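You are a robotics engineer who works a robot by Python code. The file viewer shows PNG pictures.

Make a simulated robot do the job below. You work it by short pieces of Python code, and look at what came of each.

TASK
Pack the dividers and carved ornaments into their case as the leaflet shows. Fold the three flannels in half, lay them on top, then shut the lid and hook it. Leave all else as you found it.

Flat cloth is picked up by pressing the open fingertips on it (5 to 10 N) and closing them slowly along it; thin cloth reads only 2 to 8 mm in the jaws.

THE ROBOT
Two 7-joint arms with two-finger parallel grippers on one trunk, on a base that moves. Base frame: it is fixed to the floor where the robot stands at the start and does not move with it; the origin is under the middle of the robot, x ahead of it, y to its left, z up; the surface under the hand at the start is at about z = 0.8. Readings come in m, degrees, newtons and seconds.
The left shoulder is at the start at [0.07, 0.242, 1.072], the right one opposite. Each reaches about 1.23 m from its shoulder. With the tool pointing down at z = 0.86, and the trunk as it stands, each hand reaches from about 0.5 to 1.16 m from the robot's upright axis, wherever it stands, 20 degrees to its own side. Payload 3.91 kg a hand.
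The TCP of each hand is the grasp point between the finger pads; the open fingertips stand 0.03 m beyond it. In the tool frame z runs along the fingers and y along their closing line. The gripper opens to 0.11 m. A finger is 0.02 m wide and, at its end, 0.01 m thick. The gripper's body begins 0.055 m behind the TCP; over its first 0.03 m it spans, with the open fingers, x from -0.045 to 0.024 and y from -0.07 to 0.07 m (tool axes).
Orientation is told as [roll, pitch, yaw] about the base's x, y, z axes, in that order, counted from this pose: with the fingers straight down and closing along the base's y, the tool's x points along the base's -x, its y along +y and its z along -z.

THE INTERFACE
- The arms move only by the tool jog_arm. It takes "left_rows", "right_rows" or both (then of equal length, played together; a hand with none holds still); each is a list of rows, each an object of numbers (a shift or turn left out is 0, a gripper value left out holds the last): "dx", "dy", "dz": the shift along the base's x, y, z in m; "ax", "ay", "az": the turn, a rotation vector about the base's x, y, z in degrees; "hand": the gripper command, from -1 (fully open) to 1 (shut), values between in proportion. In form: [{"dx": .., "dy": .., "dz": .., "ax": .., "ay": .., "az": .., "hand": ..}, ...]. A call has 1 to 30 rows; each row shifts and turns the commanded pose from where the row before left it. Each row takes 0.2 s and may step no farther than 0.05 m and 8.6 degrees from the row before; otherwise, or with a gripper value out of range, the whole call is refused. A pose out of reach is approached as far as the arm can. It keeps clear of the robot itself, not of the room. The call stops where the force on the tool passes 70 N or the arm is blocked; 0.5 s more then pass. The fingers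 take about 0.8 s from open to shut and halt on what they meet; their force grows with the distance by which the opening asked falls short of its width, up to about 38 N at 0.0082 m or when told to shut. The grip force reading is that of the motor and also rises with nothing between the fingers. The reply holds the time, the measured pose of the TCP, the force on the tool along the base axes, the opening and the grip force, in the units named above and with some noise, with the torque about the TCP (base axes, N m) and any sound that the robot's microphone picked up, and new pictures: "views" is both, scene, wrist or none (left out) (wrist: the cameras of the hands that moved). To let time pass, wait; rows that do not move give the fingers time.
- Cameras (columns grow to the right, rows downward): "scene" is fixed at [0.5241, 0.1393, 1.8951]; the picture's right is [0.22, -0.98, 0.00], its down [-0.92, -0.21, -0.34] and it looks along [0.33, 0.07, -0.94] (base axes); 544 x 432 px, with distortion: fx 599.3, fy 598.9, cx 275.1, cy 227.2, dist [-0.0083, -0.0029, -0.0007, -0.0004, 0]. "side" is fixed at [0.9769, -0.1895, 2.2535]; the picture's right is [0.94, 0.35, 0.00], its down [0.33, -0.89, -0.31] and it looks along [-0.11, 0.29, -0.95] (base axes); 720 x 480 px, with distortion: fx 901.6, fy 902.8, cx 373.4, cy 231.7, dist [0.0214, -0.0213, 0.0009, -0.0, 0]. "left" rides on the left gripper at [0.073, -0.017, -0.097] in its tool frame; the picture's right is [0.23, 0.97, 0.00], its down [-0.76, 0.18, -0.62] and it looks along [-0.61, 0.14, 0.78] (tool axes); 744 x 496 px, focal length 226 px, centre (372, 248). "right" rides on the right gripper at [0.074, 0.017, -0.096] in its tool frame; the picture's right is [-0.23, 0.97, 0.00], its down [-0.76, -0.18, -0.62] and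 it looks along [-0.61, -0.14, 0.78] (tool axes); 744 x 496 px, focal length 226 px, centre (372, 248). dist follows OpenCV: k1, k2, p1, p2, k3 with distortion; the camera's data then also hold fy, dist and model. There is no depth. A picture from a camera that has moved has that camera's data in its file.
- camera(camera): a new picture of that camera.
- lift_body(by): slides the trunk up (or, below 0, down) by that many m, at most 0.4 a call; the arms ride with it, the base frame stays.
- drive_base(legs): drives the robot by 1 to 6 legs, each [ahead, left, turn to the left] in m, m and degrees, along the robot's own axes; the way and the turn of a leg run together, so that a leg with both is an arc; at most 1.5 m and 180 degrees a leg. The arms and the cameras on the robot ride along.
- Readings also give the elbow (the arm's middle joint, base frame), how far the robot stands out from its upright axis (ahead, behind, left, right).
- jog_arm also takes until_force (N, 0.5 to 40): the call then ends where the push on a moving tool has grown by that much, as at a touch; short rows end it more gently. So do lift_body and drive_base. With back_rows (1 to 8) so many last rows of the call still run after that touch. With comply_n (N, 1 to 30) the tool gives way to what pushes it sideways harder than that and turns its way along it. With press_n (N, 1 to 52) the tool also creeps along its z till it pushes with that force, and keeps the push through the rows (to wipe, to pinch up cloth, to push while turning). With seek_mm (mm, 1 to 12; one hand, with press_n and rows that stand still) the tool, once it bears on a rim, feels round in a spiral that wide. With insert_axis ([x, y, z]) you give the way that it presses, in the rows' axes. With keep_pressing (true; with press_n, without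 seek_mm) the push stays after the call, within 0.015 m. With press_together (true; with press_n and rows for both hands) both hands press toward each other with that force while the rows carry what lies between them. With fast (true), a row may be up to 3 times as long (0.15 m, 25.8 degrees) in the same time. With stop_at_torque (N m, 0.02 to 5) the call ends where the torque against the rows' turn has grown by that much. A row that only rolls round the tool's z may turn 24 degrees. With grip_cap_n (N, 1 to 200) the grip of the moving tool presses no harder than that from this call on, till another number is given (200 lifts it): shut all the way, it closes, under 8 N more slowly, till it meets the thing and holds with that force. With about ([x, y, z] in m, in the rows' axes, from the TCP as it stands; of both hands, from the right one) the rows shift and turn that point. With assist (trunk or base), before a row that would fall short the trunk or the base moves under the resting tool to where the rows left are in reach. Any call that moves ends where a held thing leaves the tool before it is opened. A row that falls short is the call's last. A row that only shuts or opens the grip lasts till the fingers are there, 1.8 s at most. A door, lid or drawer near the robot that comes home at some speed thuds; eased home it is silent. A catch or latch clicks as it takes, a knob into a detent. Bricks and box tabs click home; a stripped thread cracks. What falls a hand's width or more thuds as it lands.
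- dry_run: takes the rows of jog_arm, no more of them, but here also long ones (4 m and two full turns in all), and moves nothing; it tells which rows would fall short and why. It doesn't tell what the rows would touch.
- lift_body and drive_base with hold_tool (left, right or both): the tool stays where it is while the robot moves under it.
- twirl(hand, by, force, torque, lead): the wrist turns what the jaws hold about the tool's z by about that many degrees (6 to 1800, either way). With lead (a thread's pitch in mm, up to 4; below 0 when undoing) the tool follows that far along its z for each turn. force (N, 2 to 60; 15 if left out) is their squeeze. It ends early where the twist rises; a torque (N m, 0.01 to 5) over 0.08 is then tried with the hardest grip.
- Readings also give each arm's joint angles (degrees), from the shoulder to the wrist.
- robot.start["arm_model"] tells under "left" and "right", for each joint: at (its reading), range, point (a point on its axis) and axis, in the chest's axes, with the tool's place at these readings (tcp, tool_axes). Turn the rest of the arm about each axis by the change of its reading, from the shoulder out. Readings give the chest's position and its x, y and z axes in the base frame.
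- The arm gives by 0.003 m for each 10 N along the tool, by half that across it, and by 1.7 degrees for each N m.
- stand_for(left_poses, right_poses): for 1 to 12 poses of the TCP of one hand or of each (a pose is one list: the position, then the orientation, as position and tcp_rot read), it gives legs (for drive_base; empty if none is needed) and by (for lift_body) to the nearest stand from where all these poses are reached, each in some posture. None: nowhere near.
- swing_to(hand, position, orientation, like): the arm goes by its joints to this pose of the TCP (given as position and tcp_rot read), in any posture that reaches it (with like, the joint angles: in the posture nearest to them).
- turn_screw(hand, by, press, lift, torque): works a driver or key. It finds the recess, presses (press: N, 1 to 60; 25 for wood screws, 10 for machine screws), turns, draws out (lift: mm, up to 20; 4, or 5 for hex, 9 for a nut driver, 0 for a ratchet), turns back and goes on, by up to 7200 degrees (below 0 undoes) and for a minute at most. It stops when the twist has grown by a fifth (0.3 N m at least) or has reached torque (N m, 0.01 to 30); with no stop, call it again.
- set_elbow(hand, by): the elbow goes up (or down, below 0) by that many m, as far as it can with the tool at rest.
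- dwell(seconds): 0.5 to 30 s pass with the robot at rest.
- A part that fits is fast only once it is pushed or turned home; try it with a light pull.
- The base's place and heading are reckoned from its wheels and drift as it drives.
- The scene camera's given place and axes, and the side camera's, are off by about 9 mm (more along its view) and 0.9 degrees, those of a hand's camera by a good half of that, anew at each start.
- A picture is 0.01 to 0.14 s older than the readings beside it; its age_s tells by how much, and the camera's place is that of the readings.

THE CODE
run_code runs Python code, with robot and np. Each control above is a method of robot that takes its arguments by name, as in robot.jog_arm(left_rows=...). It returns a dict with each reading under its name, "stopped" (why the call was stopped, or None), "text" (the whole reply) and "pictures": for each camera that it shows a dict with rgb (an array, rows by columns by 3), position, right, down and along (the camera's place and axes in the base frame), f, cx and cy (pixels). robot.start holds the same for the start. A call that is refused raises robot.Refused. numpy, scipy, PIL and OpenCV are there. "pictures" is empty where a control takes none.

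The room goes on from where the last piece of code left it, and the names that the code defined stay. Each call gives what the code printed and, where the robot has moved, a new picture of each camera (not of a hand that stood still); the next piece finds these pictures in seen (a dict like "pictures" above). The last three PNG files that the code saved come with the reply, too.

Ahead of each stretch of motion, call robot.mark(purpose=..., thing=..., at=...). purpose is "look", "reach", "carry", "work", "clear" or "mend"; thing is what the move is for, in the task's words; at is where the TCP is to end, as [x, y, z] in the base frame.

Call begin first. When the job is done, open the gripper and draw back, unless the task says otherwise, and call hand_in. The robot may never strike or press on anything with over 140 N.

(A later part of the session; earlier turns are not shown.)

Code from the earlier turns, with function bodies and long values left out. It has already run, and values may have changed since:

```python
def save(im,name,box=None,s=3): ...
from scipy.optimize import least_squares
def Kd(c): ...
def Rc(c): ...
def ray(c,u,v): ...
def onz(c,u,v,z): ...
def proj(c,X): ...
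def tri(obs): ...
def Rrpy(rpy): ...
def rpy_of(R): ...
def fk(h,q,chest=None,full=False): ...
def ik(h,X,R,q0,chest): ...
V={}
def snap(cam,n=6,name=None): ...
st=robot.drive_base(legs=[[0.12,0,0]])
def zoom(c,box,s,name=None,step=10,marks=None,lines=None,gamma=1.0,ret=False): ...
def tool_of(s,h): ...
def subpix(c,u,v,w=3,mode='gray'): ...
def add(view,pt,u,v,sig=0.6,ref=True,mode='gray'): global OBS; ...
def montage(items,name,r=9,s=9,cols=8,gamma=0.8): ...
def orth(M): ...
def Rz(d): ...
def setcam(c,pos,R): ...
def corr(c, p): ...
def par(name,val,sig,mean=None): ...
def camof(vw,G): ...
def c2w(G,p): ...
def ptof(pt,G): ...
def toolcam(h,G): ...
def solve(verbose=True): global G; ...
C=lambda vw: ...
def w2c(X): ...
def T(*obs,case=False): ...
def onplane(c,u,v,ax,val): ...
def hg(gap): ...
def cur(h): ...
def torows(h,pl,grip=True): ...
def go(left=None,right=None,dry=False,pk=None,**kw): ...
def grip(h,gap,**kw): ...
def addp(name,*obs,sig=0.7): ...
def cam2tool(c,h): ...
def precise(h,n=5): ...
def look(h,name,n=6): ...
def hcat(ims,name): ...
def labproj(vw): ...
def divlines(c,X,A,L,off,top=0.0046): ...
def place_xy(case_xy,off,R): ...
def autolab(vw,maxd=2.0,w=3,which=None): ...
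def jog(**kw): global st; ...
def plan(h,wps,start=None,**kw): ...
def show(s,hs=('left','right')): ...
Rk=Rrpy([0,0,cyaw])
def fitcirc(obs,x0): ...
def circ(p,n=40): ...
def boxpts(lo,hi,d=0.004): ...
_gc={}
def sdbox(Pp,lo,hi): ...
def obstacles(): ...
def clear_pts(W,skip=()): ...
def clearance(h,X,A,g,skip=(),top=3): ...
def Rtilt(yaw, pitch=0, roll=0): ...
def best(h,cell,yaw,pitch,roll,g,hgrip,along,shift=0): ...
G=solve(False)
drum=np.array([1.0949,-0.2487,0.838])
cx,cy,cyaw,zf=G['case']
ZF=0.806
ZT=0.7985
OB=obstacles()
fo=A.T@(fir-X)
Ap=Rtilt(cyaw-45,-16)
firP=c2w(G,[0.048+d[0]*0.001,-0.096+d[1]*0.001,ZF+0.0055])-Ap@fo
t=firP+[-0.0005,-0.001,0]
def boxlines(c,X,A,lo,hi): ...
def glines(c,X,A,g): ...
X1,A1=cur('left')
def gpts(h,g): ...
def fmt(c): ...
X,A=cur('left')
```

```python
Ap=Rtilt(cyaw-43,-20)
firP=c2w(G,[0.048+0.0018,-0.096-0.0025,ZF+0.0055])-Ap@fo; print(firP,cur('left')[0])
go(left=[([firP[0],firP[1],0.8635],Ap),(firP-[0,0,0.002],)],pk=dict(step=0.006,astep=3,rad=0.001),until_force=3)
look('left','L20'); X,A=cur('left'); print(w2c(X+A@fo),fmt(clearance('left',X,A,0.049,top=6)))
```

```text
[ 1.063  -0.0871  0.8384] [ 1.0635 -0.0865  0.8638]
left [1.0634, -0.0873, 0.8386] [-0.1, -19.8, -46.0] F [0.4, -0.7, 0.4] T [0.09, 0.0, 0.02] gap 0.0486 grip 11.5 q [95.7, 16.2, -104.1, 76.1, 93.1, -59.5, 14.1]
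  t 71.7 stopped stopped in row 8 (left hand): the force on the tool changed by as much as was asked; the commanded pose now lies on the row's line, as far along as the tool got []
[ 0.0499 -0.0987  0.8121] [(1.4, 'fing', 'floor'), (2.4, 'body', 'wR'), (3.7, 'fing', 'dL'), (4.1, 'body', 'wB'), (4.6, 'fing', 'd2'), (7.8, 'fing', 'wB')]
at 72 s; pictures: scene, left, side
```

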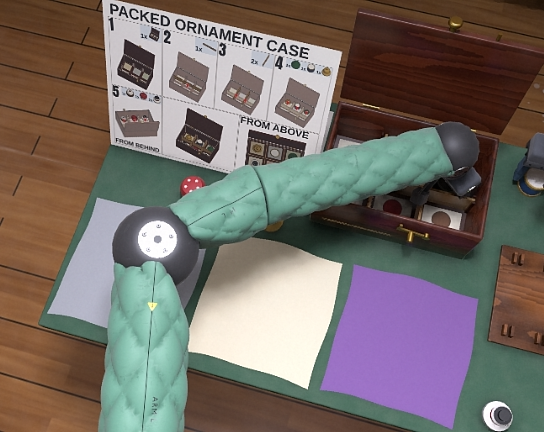

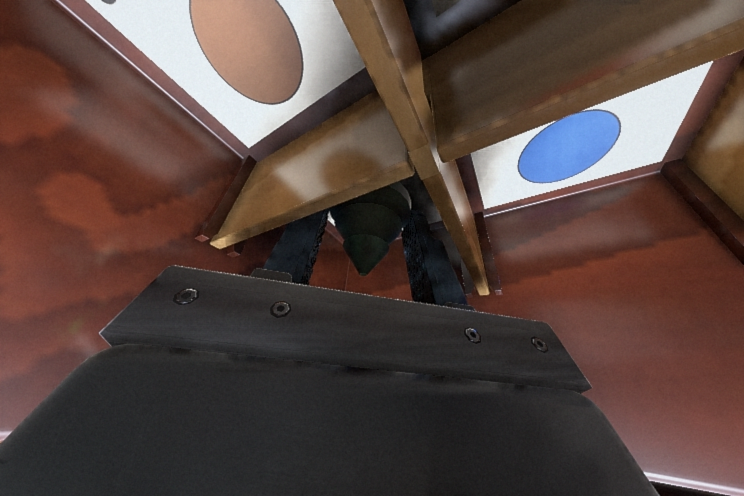

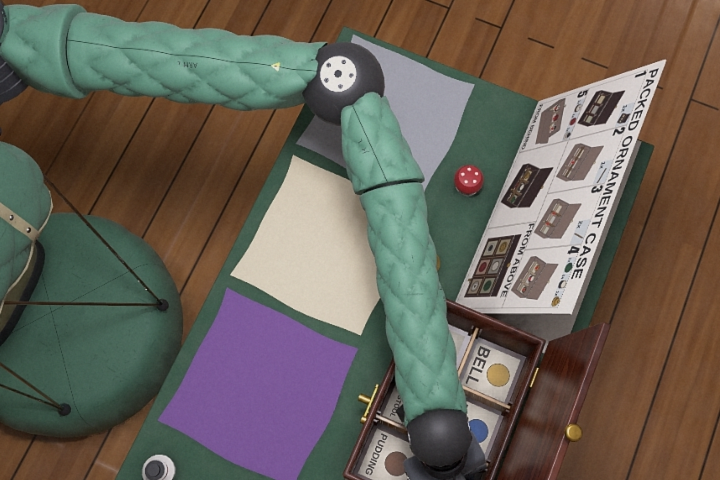

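```python
robot.mark(purpose='clear',thing='fir',at=(cur('left')[0]+[0,0,0.15]).tolist())
jog(left_rows=[dict(hand=hg(0.0545))],right_rows=[dict(hand=1)],grip_cap_n=14)
XL,AL=cur('left'); XR,AR=cur('right')
look('right','R21')
do=AR.T@(np.array([drum[0],drum[1],ZT])-XR); do[1]=0; print('drum base in tool',do)
bell=np.array([0.9148,0.2396,0.8423])
go(left=[(XL+[0,0,0.03],),(XL+[-0.006,0.006,0.10],)],pk=dict(step=0.03))
look('left','L21')
```

```text
left [1.0633, -0.0872, 0.8388] [-0.3, -20.1, -45.9] F [0.2, -0.8, 0.5] T [0.09, -0.01, 0.03] gap 0.0547 grip 0.1 q [95.6, 16.4, -103.9, 76.2, 93.1, -59.2, 14.1]
right [1.0927, -0.2503, 0.8562] [0.2, 0.1, -3.2] F [0.0, 0.1, -0.1] T [0.0, 0.0, 0.01] gap 0.049 grip 10.9 q [94.1, 34.1, -98.9, 71.0, -84.9, 84.3, -140.4]
  t 74.0 stopped None []
drum base in tool [-0.0022  0.      0.0577]
left [1.0574, -0.081, 0.9385] [-0.4, -20.1, -45.9] F [0.4, -0.6, 0.2] T [0.08, 0.05, 0.02] gap 0.0547 grip 0.1 q [100.5, 17.8, -100.4, 77.8, 96.4, -65.2, 13.7]
  t 75.3 stopped None []
at 75 s; pictures: scene, right, left, side
```

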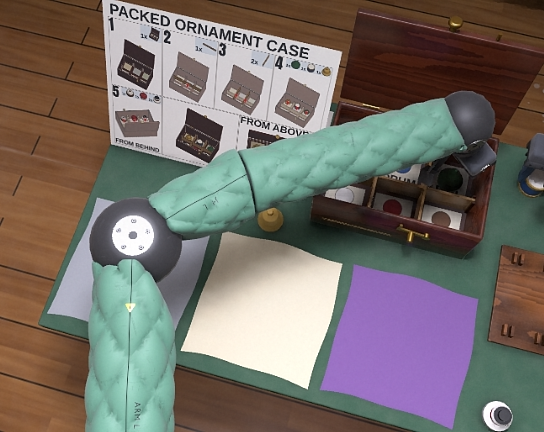

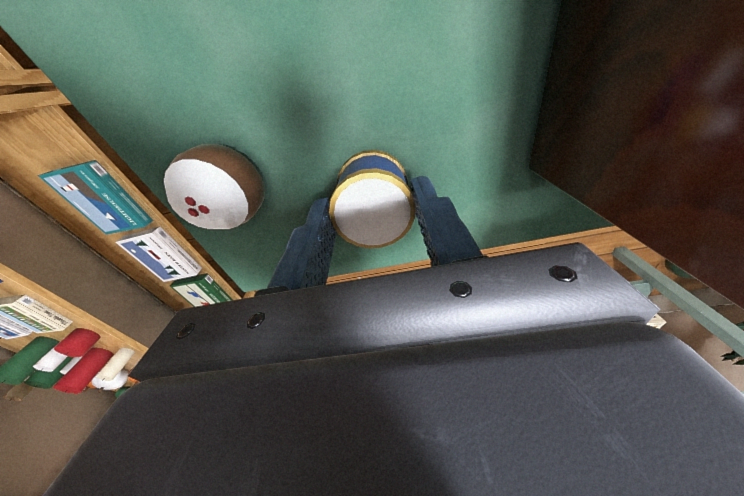

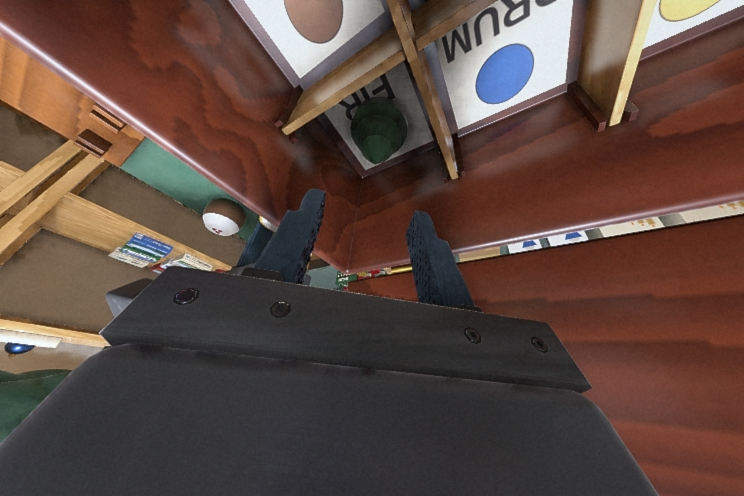

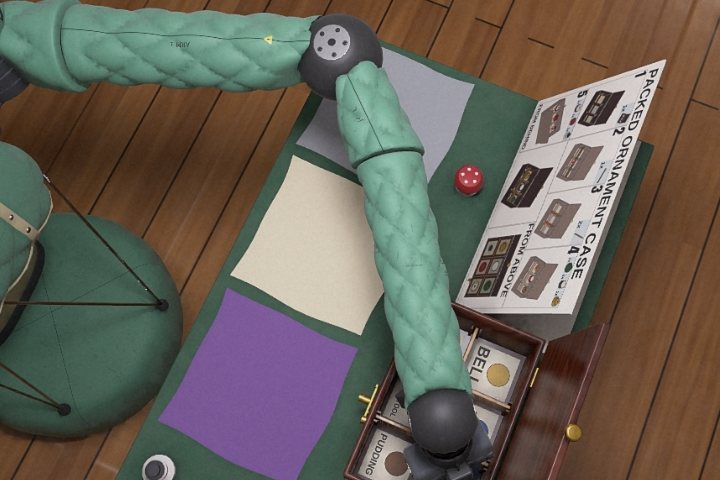

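```python
def checkpath(h,wps,g=None,skip=('floor',),**pk):
    _,out=plan(h,wps,**pk); w=[]
    for i,(p,R,gg) in enumerate(out): w.append((clearance(h,p,R,g or gg,skip=skip,top=1)[0],i))
    w.sort(); return [(float(a[0]),a[1],a[2],i) for a,i in w[:3]]
drumP=c2w(G,[0.0452,0,ZF])-Rk@do; print(drumP)
XL,AL=cur('left'); XR,AR=cur('right')
Lw=[(XL+[-0.015,0.02,0.06],),([bell[0]+0.01,bell[1]-0.02,0.995],[0,0,-3],0.03),([bell[0],bell[1],0.915],)]
Rw=[(XR+[-0.005,0,0.15],),([drumP[0],drumP[1],1.005],Rk),([drumP[0],drumP[1],0.93],)]
print(checkpath('left',Lw),checkpath('right',Rw,0.05))
robot.mark(purpose='carry',thing='drum (left hand reaches for the bell)',at=drumP.tolist())
go(left=Lw,right=Rw,pk=dict(rad=0.04))
look('left','L22'); look('right','R22')
zoom(V['L22'],(310,100,440,230),7,'a.png',gamma=0.9,marks=proj(C('L22'),[bell]),lines=[proj(C('L22'),circ([bell[0],bell[1],0.8275,0.0156]))])
```

```text
[1.0649 0.0081 0.8637]
[(20.6, 'fing', 'wB', 0), (38.0, 'fing', 'wF', 10), (40.2, 'fing', 'wF', 11)] [(15.7, 'conn', 'lid', 6), (16.4, 'conn', 'lid', 5), (21.0, 'conn', 'lid', 7)]
left [0.9143, 0.2382, 0.9157] [-0.1, -0.3, -3.3] F [0.0, -0.1, 0.1] T [0.02, 0.01, 0.0] gap 0.0307 grip 0.1 q [108.8, 45.9, -110.7, 102.0, 100.6, -80.1, 49.6]
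right [1.0639, 0.006, 0.9299] [0.1, 0.1, -3.2] F [0.2, -0.2, -0.5] T [0.02, 0.02, 0.01] gap 0.049 grip 11.6 q [97.8, 17.1, -96.9, 69.4, -81.7, 87.8, -125.0]
  t 79.2 stopped None []
at 79 s; pictures: scene, right, left, side, a.png
```

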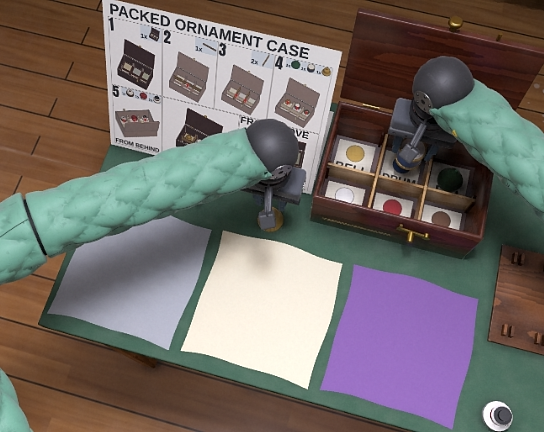

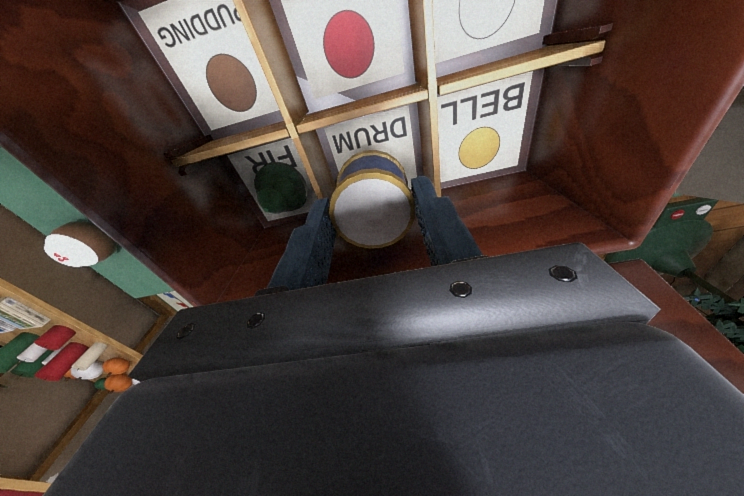

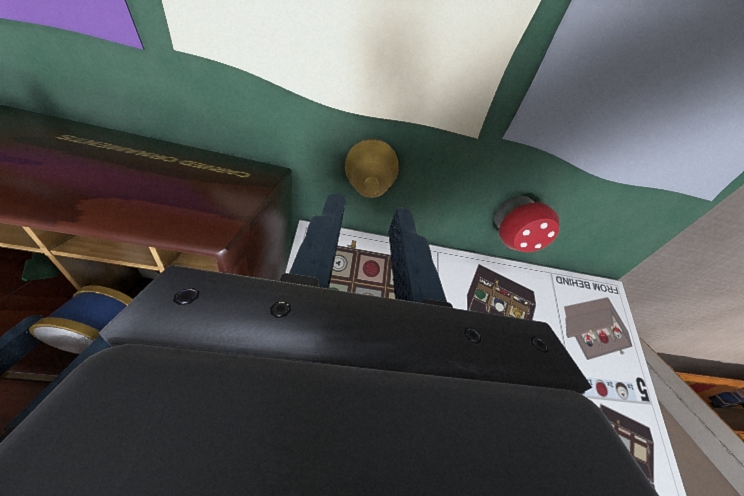

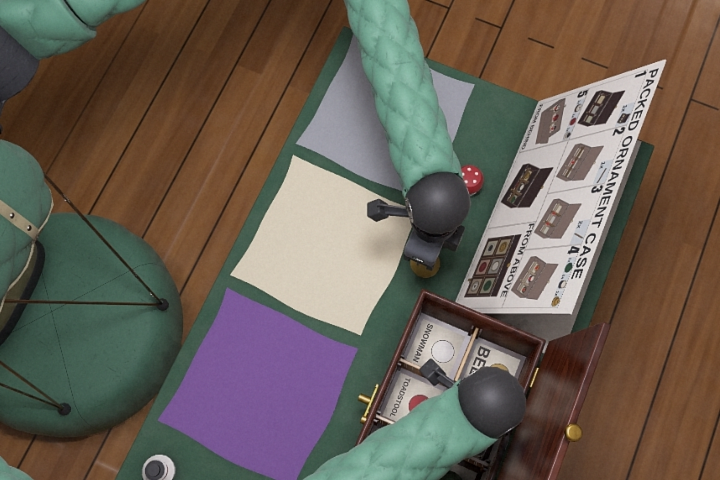

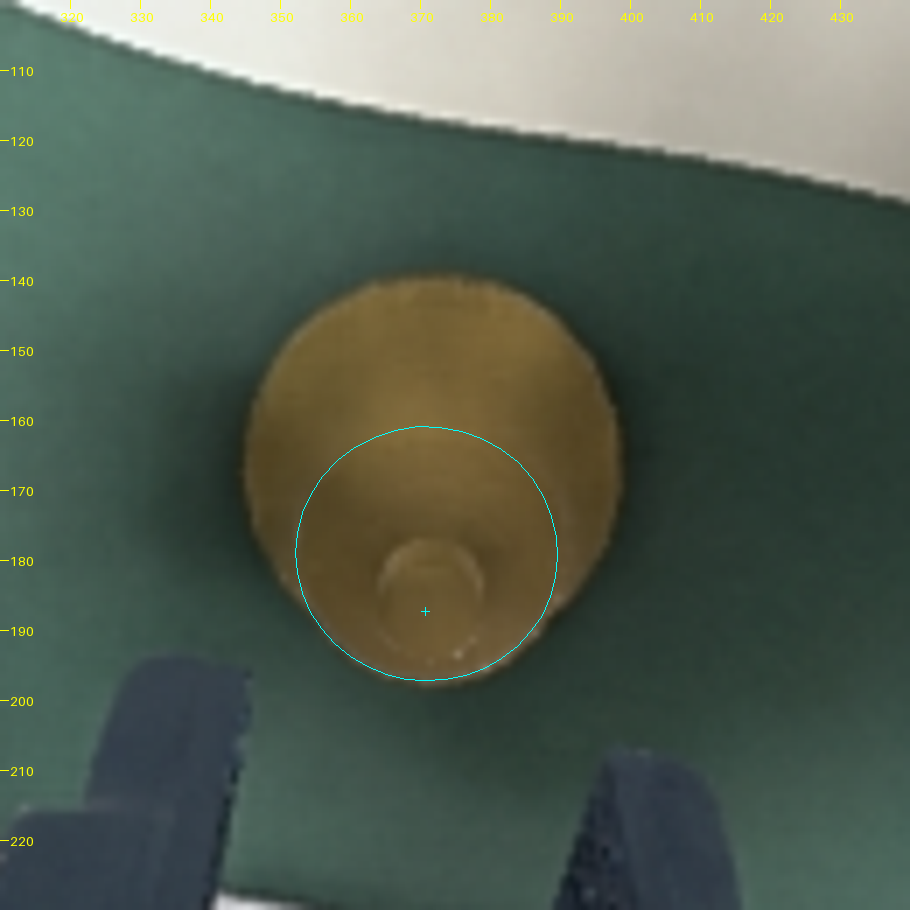

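```python
def go2(left=None,right=None,lk=None,rk=None,ldelay=0,rdelay=0,dry=False,**kw):
    rows={}
    for h,w,k,dl in(('left',left,lk,ldelay),('right',right,rk,rdelay)):
        if w: rows[h+'_rows']=[dict(dx=0.0) for _ in range(dl)]+torows(h,plan(h,w,**(k or {})))
    N=max(len(v) for v in rows.values())
    for k in rows: rows[k]+= [dict(dx=0.0) for _ in range(N-len(rows[k]))]
    if dry: print(N,'rows',robot.dry_run(**{k:v[:30] for k,v in rows.items()})['text']); return rows
    for i in range(0,N,30):
        r=jog(**{k:v[i:i+30] for k,v in rows.items()},**kw)
        if r['stopped']: break
    return r
kb=onz(C('L22'),371.3,187.5,0.8423); print(kb, fitcirc({'L22':[(344.8,166),(372,139.2),(398.8,166),(352,148),(391,147)]},[0.915,0.24,0.8,0.025])[0])
bell[:2]=(kb[:2]+bell[:2])/2
go2(left=[([bell[0],bell[1],0.8668],[0,0,-3],0.024)],lk=dict(n=6),right=[([drumP[0],drumP[1],0.915],Rk),(drumP-[0,0,0.003],)],rk=dict(step=0.01,rad=0.003),until_force=3)
look('left','L23'); look('right','R23')
X,A=cur('right'); print(w2c(X+A@do))
zoom(V['L23'],(310,130,440,260),7,'a.png',gamma=0.7)
```

```text
[0.9148 0.24   0.8423] [0.8421 0.2288 1.0106 0.    ]
left [0.9149, 0.2386, 0.8662] [-0.2, -0.1, -3.3] F [-0.2, -0.2, 0.1] T [0.02, -0.03, -0.01] gap 0.0246 grip 0.1 q [105.7, 45.7, -112.1, 102.0, 98.1, -76.9, 50.0]
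right [1.0637, 0.0062, 0.864] [0.1, 0.1, -3.2] F [0.2, 0.5, -0.5] T [-0.06, 0.02, 0.0] gap 0.049 grip 11.4 q [94.1, 17.2, -98.2, 69.7, -84.2, 84.3, -124.7]
  t 83.0 stopped stopped in row 9 (right hand): the force on the tool changed by as much as was asked; the commanded pose now lies on the row's line, as far along as the tool got []
[ 0.0439 -0.0018  0.8064]
at 83 s; pictures: scene, right, left, side, a.png
```

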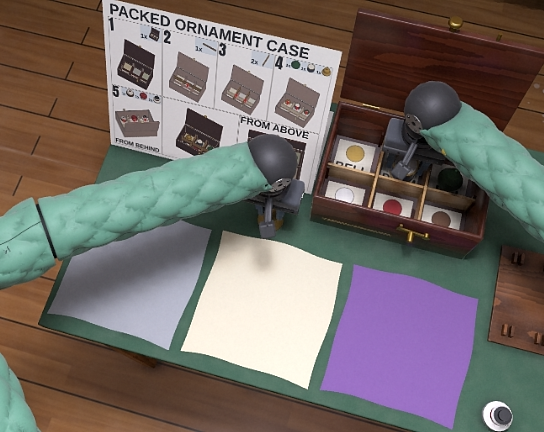

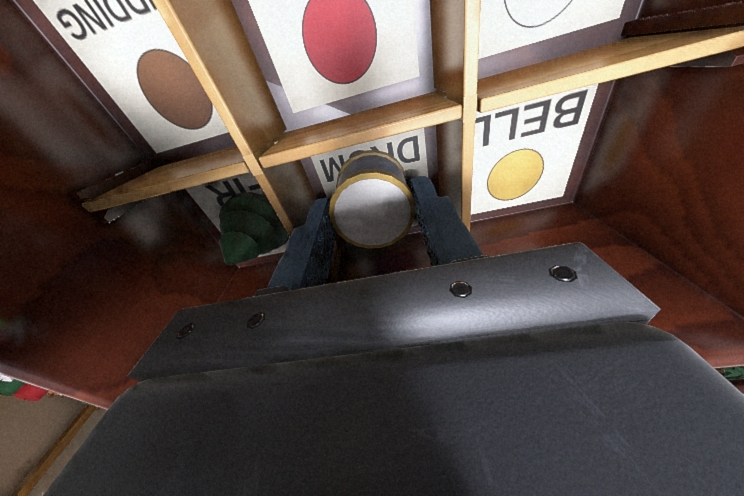

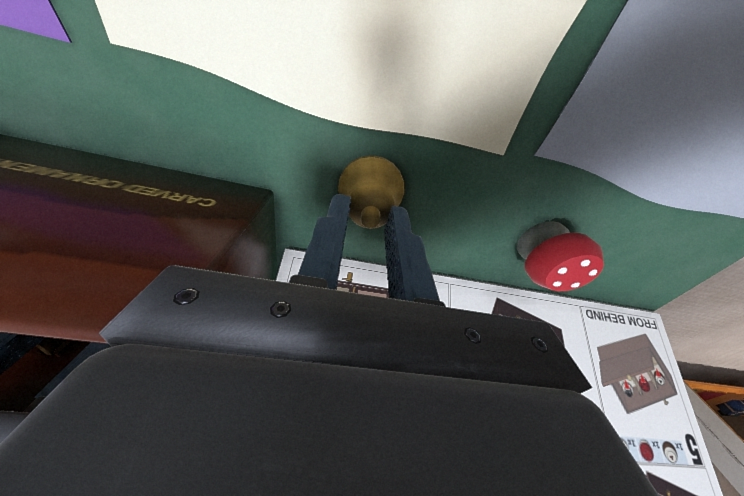

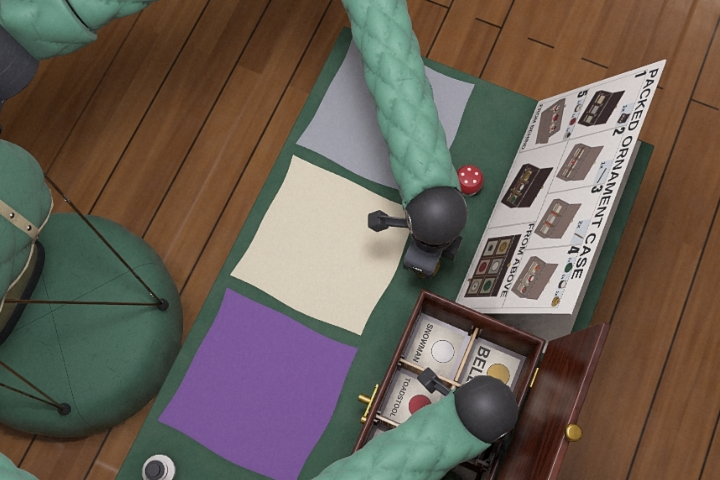

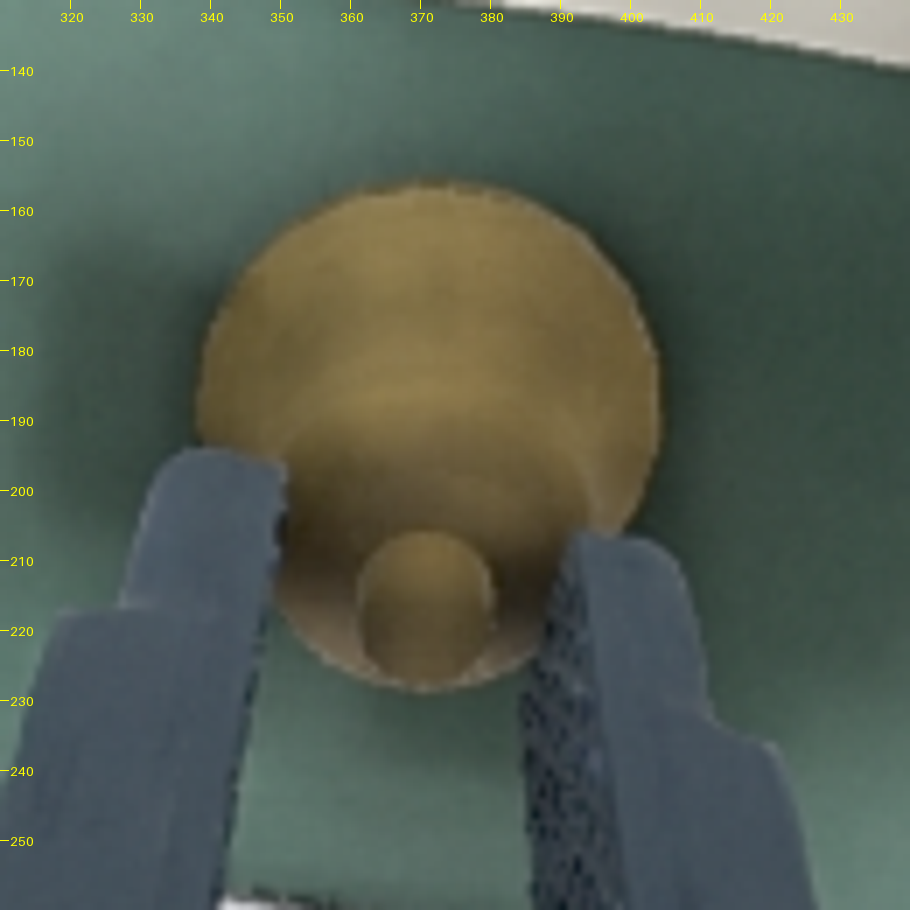

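```python
for z in(0.828,0.831,0.834,0.837,0.840,0.843): print(z,proj(C('L23'),[[bell[0],bell[1],z]]),proj(C('L22'),[[bell[0],bell[1],z]]))
zoom(V['L23'],(340,185,400,240),14,'a.png',gamma=0.6,lines=[proj(C('L23'),circ([bell[0],bell[1],z,r])) for z,r in((0.837,0.0058),(0.8275,0.0156))])
hcat([zoom(V['L0'],(292,226,324,260),16,ret=True),zoom(V['L1'],(294,174,330,210),16,ret=True),zoom(V['L15'],(180,235,230,275),12,ret=True)],'b.png')
```

```text
0.828 [[370.4168 208.7521]] [[371.2068 180.3344]]
0.831 [[370.3594 210.9901]] [[371.1779 181.7556]]
0.834 [[370.3001 213.3006]] [[371.1483 183.2131]]
0.837 [[370.2388 215.6874]] [[371.1179 184.7082]]
0.84 [[370.1755 218.1541]] [[371.0867 186.2425]]
0.843 [[370.1101 220.705 ]] [[371.0547 187.8175]]
at 83 s; pictures: a.png, b.png
```

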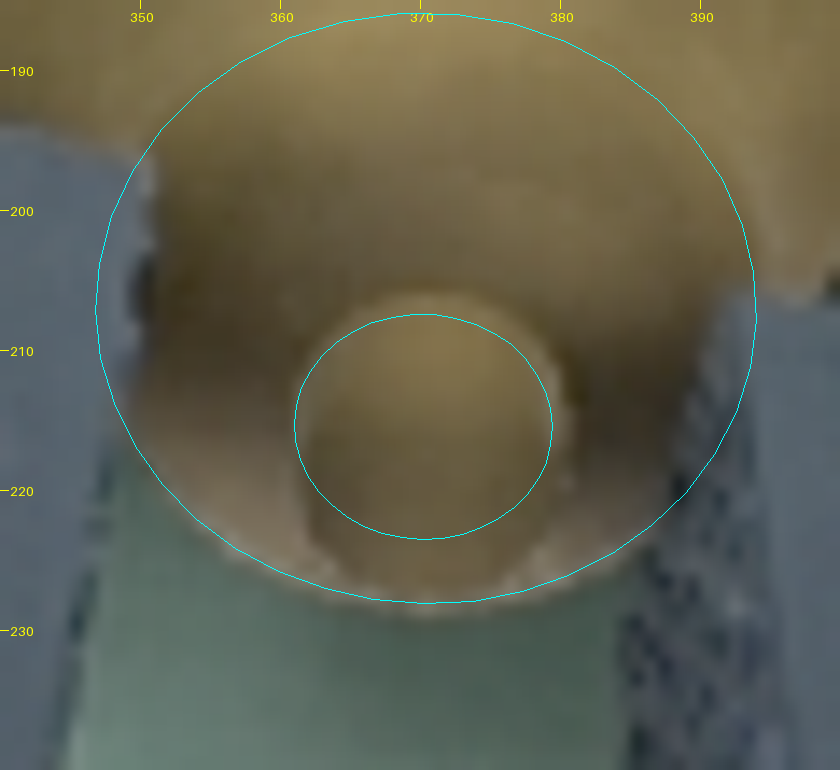

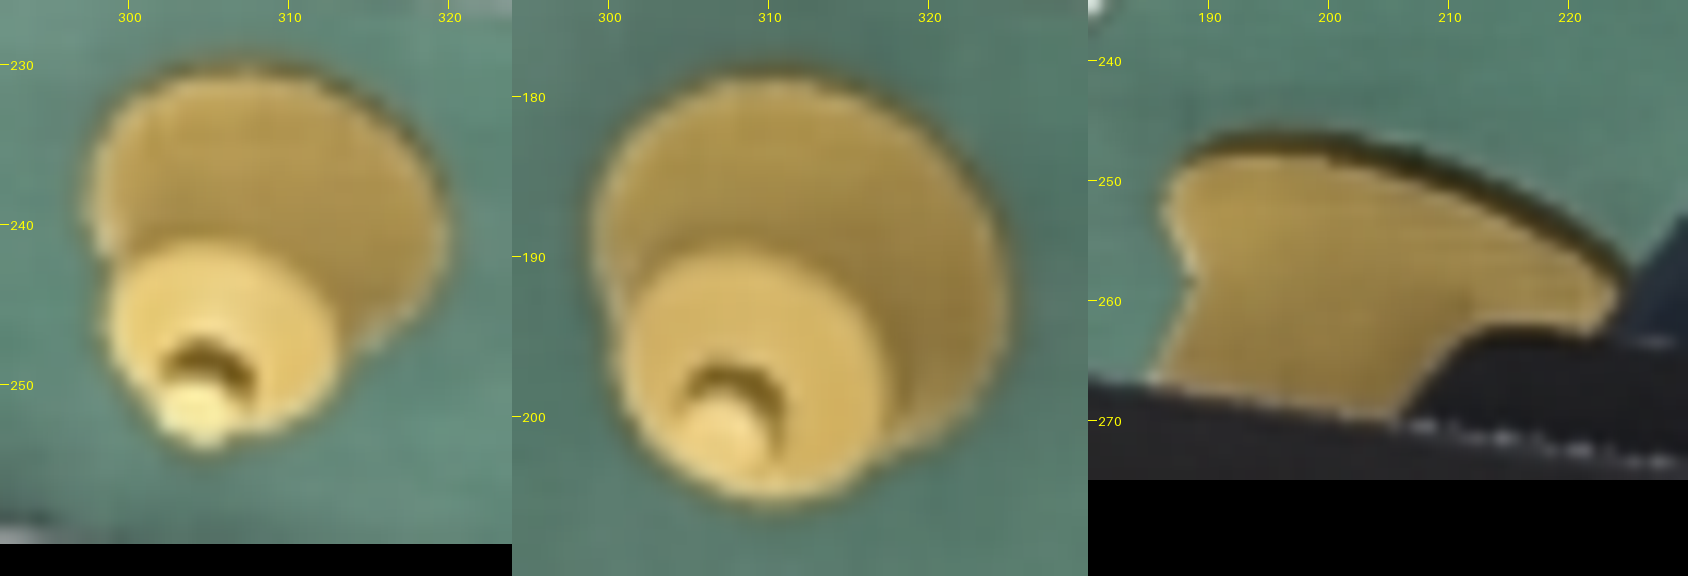

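```python
robot.mark(purpose='reach',thing='bell (right hand lets go of the drum)',at=cur('left')[0].tolist())
jog(left_rows=[dict(hand=1)],right_rows=[dict(hand=hg(0.058))],grip_cap_n=16)
look('left','L24')
hcat([zoom(V['L23'],(320,145,425,250),6,gamma=0.6,ret=True),zoom(V['L24'],(320,145,425,250),6,gamma=0.6,ret=True)],'a.png')
# plan the pudding
print('pud',T(('R21',197.3,207),('R15',245,163.5),('R13',152.6,233.7),('R1',422.7,260)))
zoom(V['R21'],(150,130,280,245),8,'b.png',gamma=0.7)
```

```text
left [0.9146, 0.2387, 0.8681] [-0.5, 0.0, -3.3] F [-0.4, -1.7, 4.1] T [0.03, 0.02, 0.01] gap 0.0106 grip 15.0 q [105.7, 45.8, -111.9, 101.9, 98.4, -77.0, 49.7]
right [1.063, 0.0073, 0.8644] [0.0, 0.1, -3.1] F [0.0, 0.0, 0.1] T [0.0, 0.0, 0.01] gap 0.0579 grip 0.0 q [94.1, 17.0, -98.2, 69.6, -84.2, 84.4, -124.7]
  t 85.0 stopped None []
pud (array([ 1.0607, -0.3429,  0.8384]), [[-1.5, -0.1], [-0.7, 0.7], [0.9, -0.4], [0.2, -0.0]])
at 85 s; pictures: scene, right, left, side, a.png, b.png
```

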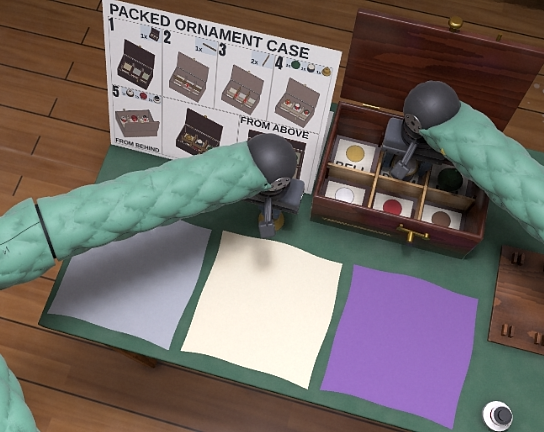

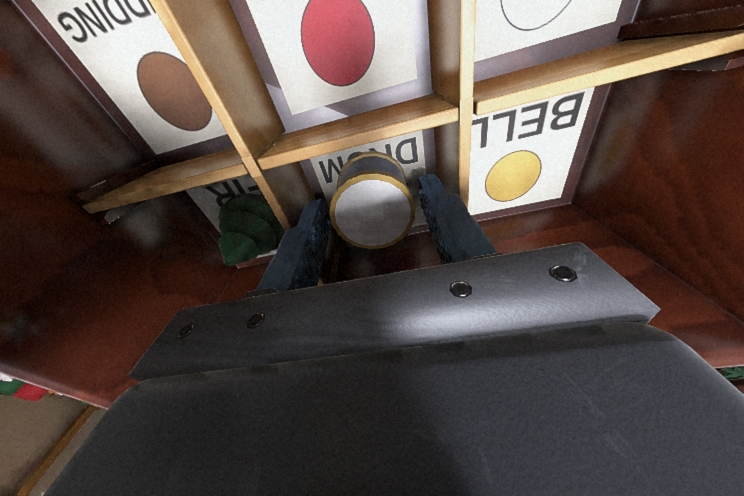

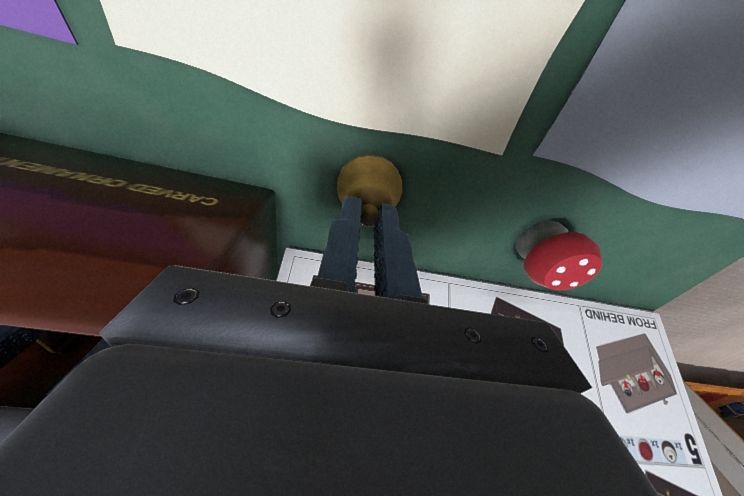

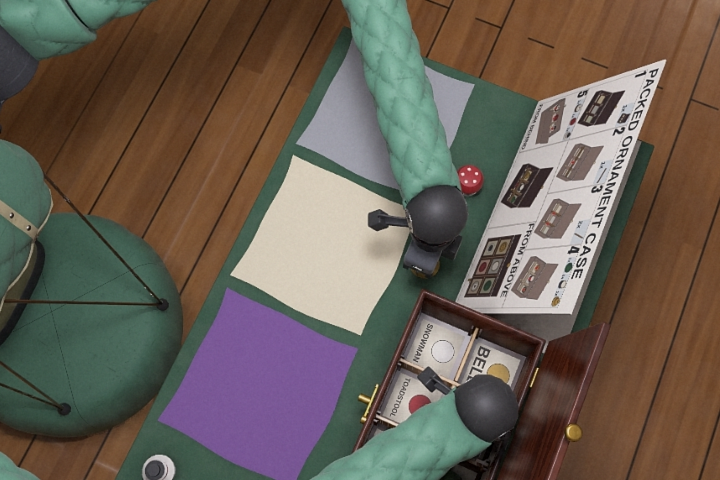

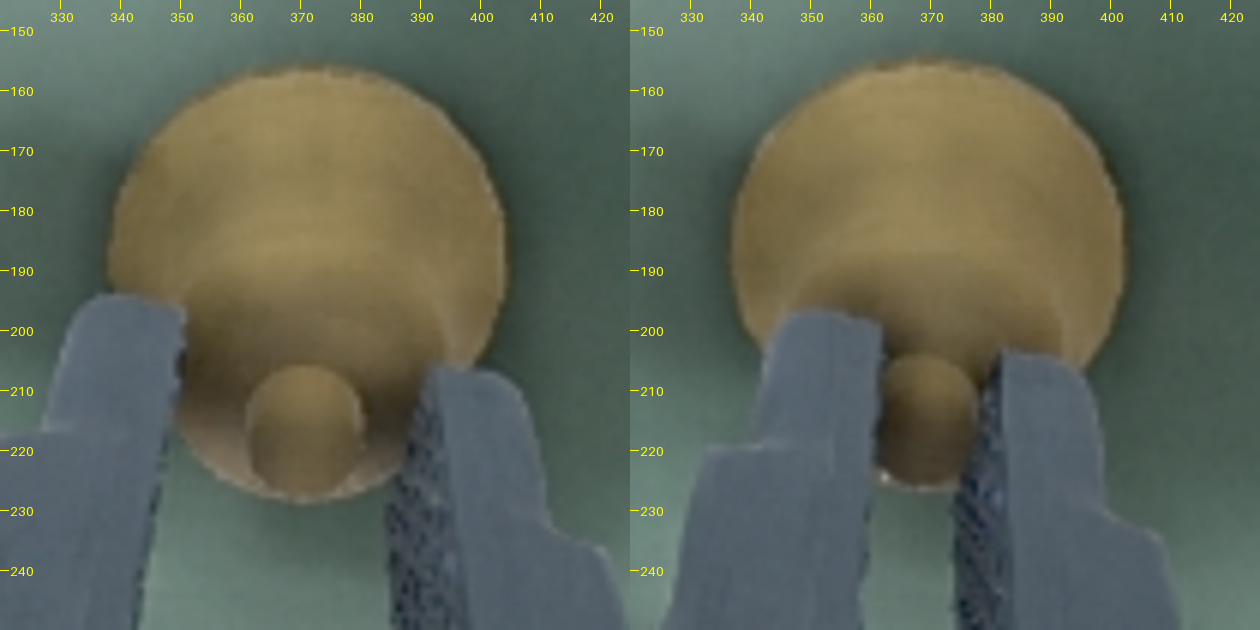

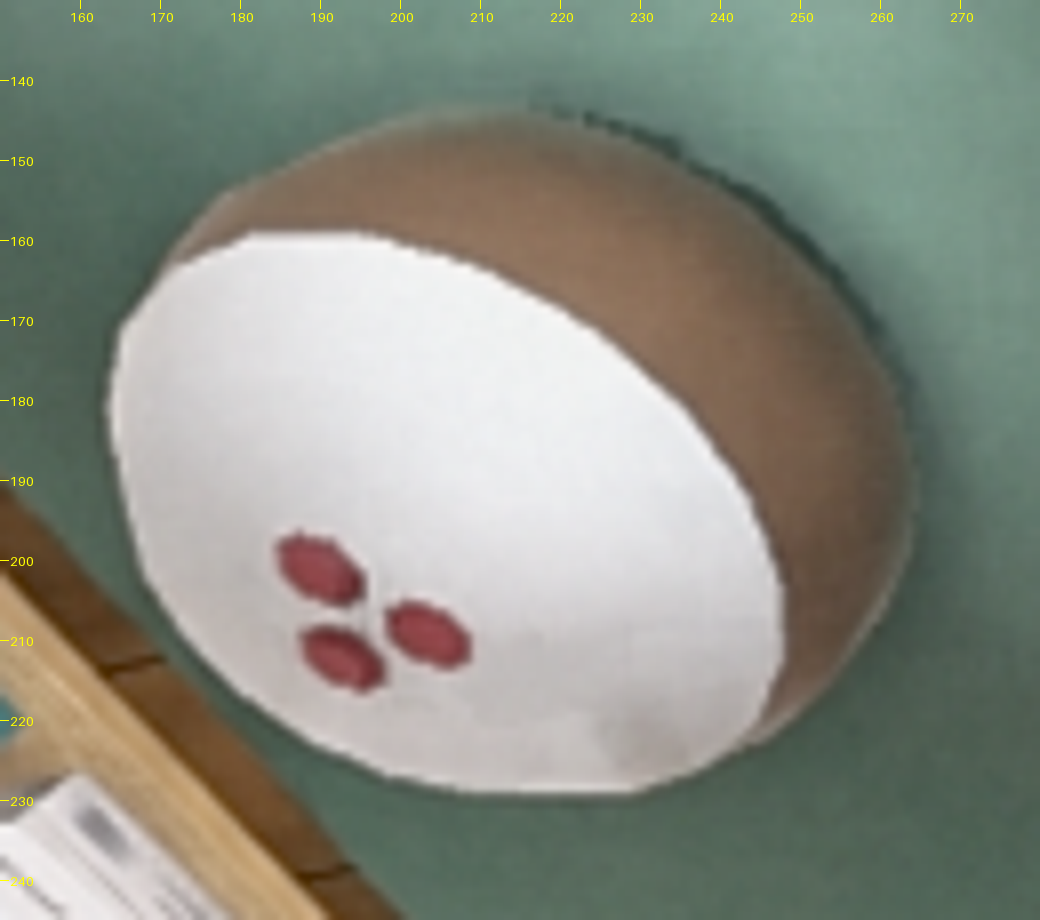

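```python
sil=[(170,163),(177,154.5),(195,146),(213,143.8),(240,154),(256,169),(264,191),(260,207),(247,222),(229,229),(207,228.8),(185,221),(168,202),(163.3,181)]
def fs(p):
    o=[]
    for vw,pts in(('R21',sil),('R13',[(139,222),(150,208),(165,204.5),(180,210.5),(188.7,224),(183,235),(170,242),(152,240)]),('R1',[(407.3,250),(421,238),(434.3,253),(422,265.7)])):
        for a,b in pts:
            O,r=ray(C(vw),a,b); S_=np.array([1,1,1/p[4]]); O2=(O-p[:3])*S_; r2=r*S_; r2/=np.linalg.norm(r2)
            o.append((np.linalg.norm(O2-r2*(O2@r2))-p[3])*1000)
    return o
s=least_squares(fs,[1.06,-0.343,0.815,0.025,1],x_scale=[.001]*4+[.05]); print(s.x,np.round(s.fun,1))
def chest(): return (np.array(st['chest position'])+[0.008,0,-0.005],np.array(st['chest axes']).T)
for yaw,pitch in((-133,-18),(-135,-18),(-137,-18),(-137,-15),(-135,-20),(-137,-21),(43,18)):
    d,c1,c2=best('right',(-0.048,-0.096),yaw,pitch,0,0.054,0.016,0.024,0.0); A=Rtilt(cyaw+yaw,pitch)
    Xp=c2w(G,[-0.048,-0.096,0.846])
    print(yaw,pitch,d,fmt(c1),np.round(ik('right',Xp,A,np.array(st['right_joint angles'])+[0,0,0,0,0,0,-yaw],chest())[0]),np.round(ik('right',np.array([1.06,-0.343,0.84]),A,np.array(st['right_joint angles'])+[0,0,0,0,0,0,-yaw],chest())[0]))
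```

```text
[ 1.0605 -0.3426  0.8154  0.0253  1.0796] [-0.7 -0.2 -0.   0.8  0.5  0.7  1.1  0.6  0.5  0.2 -0.   0.3 -0.3 -0.5  0.2 -0.1  0.4 -1.5 -1.  -1.5  0.   0.3  0.4  0.2 -0.7  0.3]
-133 -18 [-2.3 -0.5] [(1.3, 'fing', 'dL'), (1.4, 'body', 'wF'), (1.4, 'fing', 'd2')] [  96.   24. -103.   82.  -79.   97.   12.] [  95.   36. -106.   68.  -85.   98.  -13.]
-135 -18 [-2.8 -1.8] [(2.2, 'body', 'wF'), (2.2, 'fing', 'd2'), (2.2, 'fing', 'dL')] [  96.   25. -103.   82.  -79.   97.   14.] [  95.   36. -105.   68.  -85.   98.  -11.]
-137 -18 [-2.9 -2.8] [(2.8, 'body', 'wR'), (2.8, 'fing', 'd2'), (2.8, 'fing', 'dL')] [  96.   25. -103.   82.  -78.   97.   16.] [  95.   35. -105.   67.  -84.   98.   -9.]
-137 -15 [-0.9 -0.5] [(2.2, 'body', 'wR'), (2.2, 'fing', 'd2'), (2.5, 'body', 'wF')] [  96.   26. -102.   83.  -80.   95.   16.] [  95.   37. -104.   69.  -84.   96.   -9.]
-135 -20 [-4.3 -4. ] [(2.8, 'body', 'wF'), (2.8, 'fing', 'dL'), (3.5, 'fing', 'd2')] [  96.   24. -104.   81.  -78.   99.   14.] [  95.   35. -106.   67.  -85.   99.  -11.]
-137 -21 [-5.1 -5.1] [(3.5, 'body', 'wR'), (3.5, 'fing', 'dL'), (3.6, 'fing', 'd2')] [  96.   24. -104.   80.  -77.  100.   15.] [  95.   34. -106.   66.  -84.  100.  -10.]
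43 18 [-2.9 -2.8] [(2.8, 'body', 'wR'), (2.8, 'fing', 'd2'), (2.8, 'fing', 'dL')] [  96.   25. -103.   82.  -78.   97. -164.] [  92.   39.  -99.   76.  -90.   99. -172.]
at 85 s; pictures: none, as the robot has not moved
```

```python
pudC=np.array([1.0605,-0.3427,0.8154])
Apk=Rtilt(-110,-21); pudT=pudC-Apk@np.array([0,0,0.023])
XL,AL=cur('left'); XR,AR=cur('right')
bo=np.array([0,0,XL[2]-ZT])
bellP=c2w(G,[0.0465,0.0955,ZF])-Rk@bo; print(bellP)
Lw=[([XL[0],XL[1],1.012],),([bellP[0],bellP[1],1.012],Rk),([bellP[0],bellP[1],0.94],)]
Rw=[(XR+[-0.004,0,0.125],),([1.04,-0.22,0.99],Rtilt(-55,-10),0.072),(pudT-Apk[:,2]*0.11,Apk),(pudT-Apk[:,2]*0.065,)]
print(checkpath('left',Lw),checkpath('right',Rw))
robot.mark(purpose='carry',thing='bell (right hand reaches for the pudding)',at=bellP.tolist())
go2(left=Lw,right=Rw,lk=dict(step=0.028,rad=0.04),rk=dict(rad=0.035),ldelay=2,dry=True)
go2(left=Lw,right=Rw,lk=dict(step=0.028,rad=0.04),rk=dict(rad=0.035),ldelay=2)
look('left','L25'); look('right','R25')
zoom(V['R25'],(310,110,440,240),7,'a.png',gamma=0.8,lines=[proj(C('R25'),circ([*pudC,0.025]))],marks=proj(C('R25'),[[pudC[0],pudC[1],0.8385]]))
for l,p,e in autolab('L25',3): print(l,p,e)
```

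```text
[1.0736 0.1033 0.8758]
[(8.5, 'body', 'leaf', 11), (8.7, 'body', 'leaf', 10), (23.0, 'body', 'leaf', 9)] [(3.2, 'fing', 'd2', 0), (13.0, 'cam', 'lid', 16), (18.7, 'cam', 'lid', 15)]
20 rows every row is in reach
left [1.0732, 0.1038, 0.9402] [0.3, 0.0, -3.3] F [-0.2, -0.1, -0.2] T [0.01, -0.02, 0.0] gap 0.0106 grip 15.5 q [104.4, 24.1, -107.4, 72.4, 105.4, -83.1, 42.1]
right [1.0713, -0.3125, 0.8979] [-0.1, -21.3, -110.0] F [-0.2, 0.4, -0.3] T [-0.08, 0.0, 0.02] gap 0.072 grip 0.2 q [101.3, 32.7, -108.9, 70.7, -89.1, 98.4, -34.4]
  t 90.2 stopped None []
('lab', 1, 0, 1, -1) [234.0118 169.2301] [ 0.9902 -0.6497]
('lab', 1, -1, 1, -1) [127.4045 146.9328] [ 1.0399 -0.3954]
('lab', -1, 1, 1, -1) [340.642   80.4703] [ 0.2232 -1.3934]
('lab', -1, 0, 1, -1) [215.2187  46.3475] [ 0.6376 -0.1603]
at 90 s; pictures: scene, right, left, side, a.png
```

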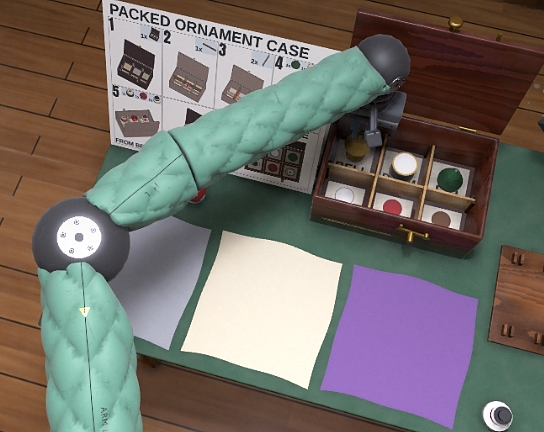

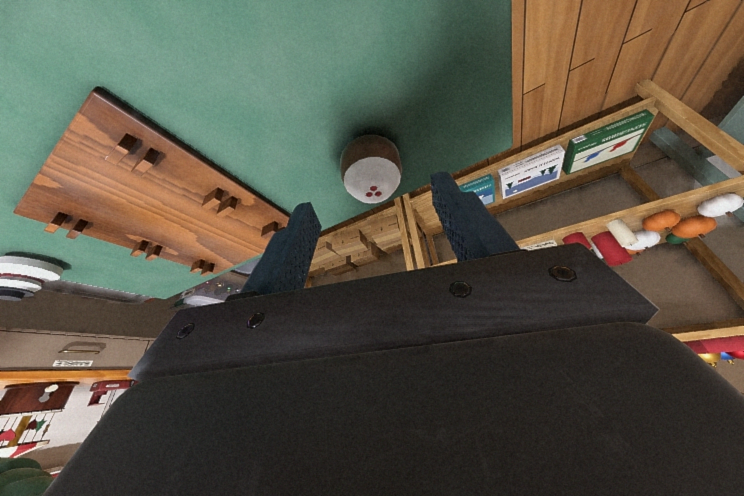

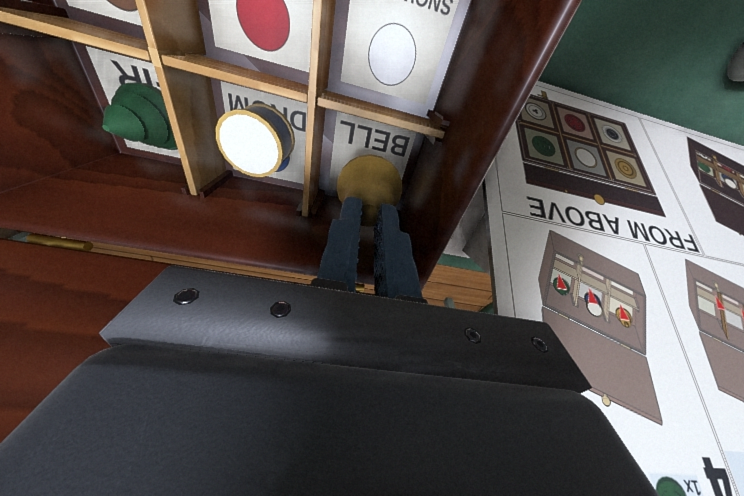

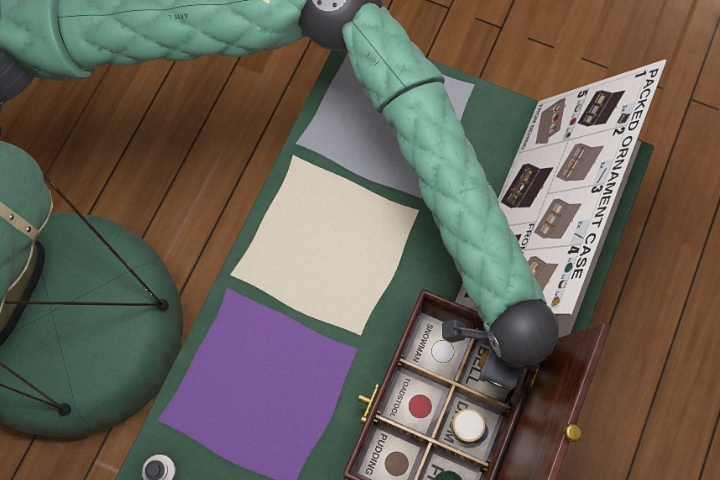

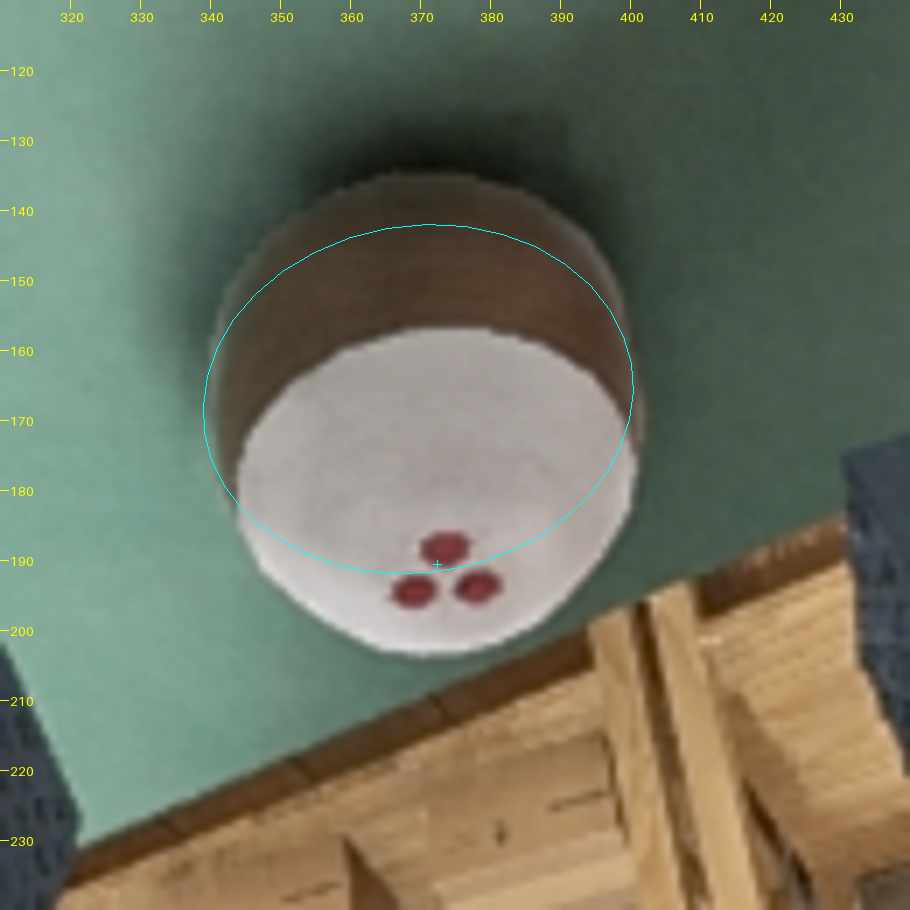

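```python
pb=onz(C('R25'),373.4,192,0.8385); print(pb); pudC[:2]=(pb[:2]+pudC[:2])/2
pudT=pudC-Apk@np.array([0,0,0.023])
go2(left=[(bellP-[0,0,0.003],Rk)],lk=dict(step=0.01),right=[(pudT,Apk,0.064)],rk=dict(n=7),until_force=3)
look('left','L26'); look('right','R26')
X,A=cur('left'); print(w2c(X+A@bo))
```

```text
[ 1.0603 -0.3443  0.8385]
left [1.0733, 0.1033, 0.8762] [0.3, 0.1, -3.3] F [0.0, -0.1, -0.1] T [0.01, -0.01, -0.01] gap 0.0106 grip 15.4 q [100.8, 24.1, -108.3, 72.7, 103.0, -79.6, 42.6]
right [1.0633, -0.335, 0.8374] [-0.2, -21.2, -109.9] F [0.3, 0.2, -0.6] T [-0.06, 0.05, 0.0] gap 0.0659 grip 0.0 q [98.0, 34.6, -109.7, 71.8, -91.1, 94.9, -34.1]
  t 94.0 stopped stopped in row 8 (left hand): the force on the tool changed by as much as was asked; the commanded pose now lies on the row's line, as far along as the tool got []
[0.0463 0.096  0.8064]
at 94 s; pictures: scene, right, left, side
```

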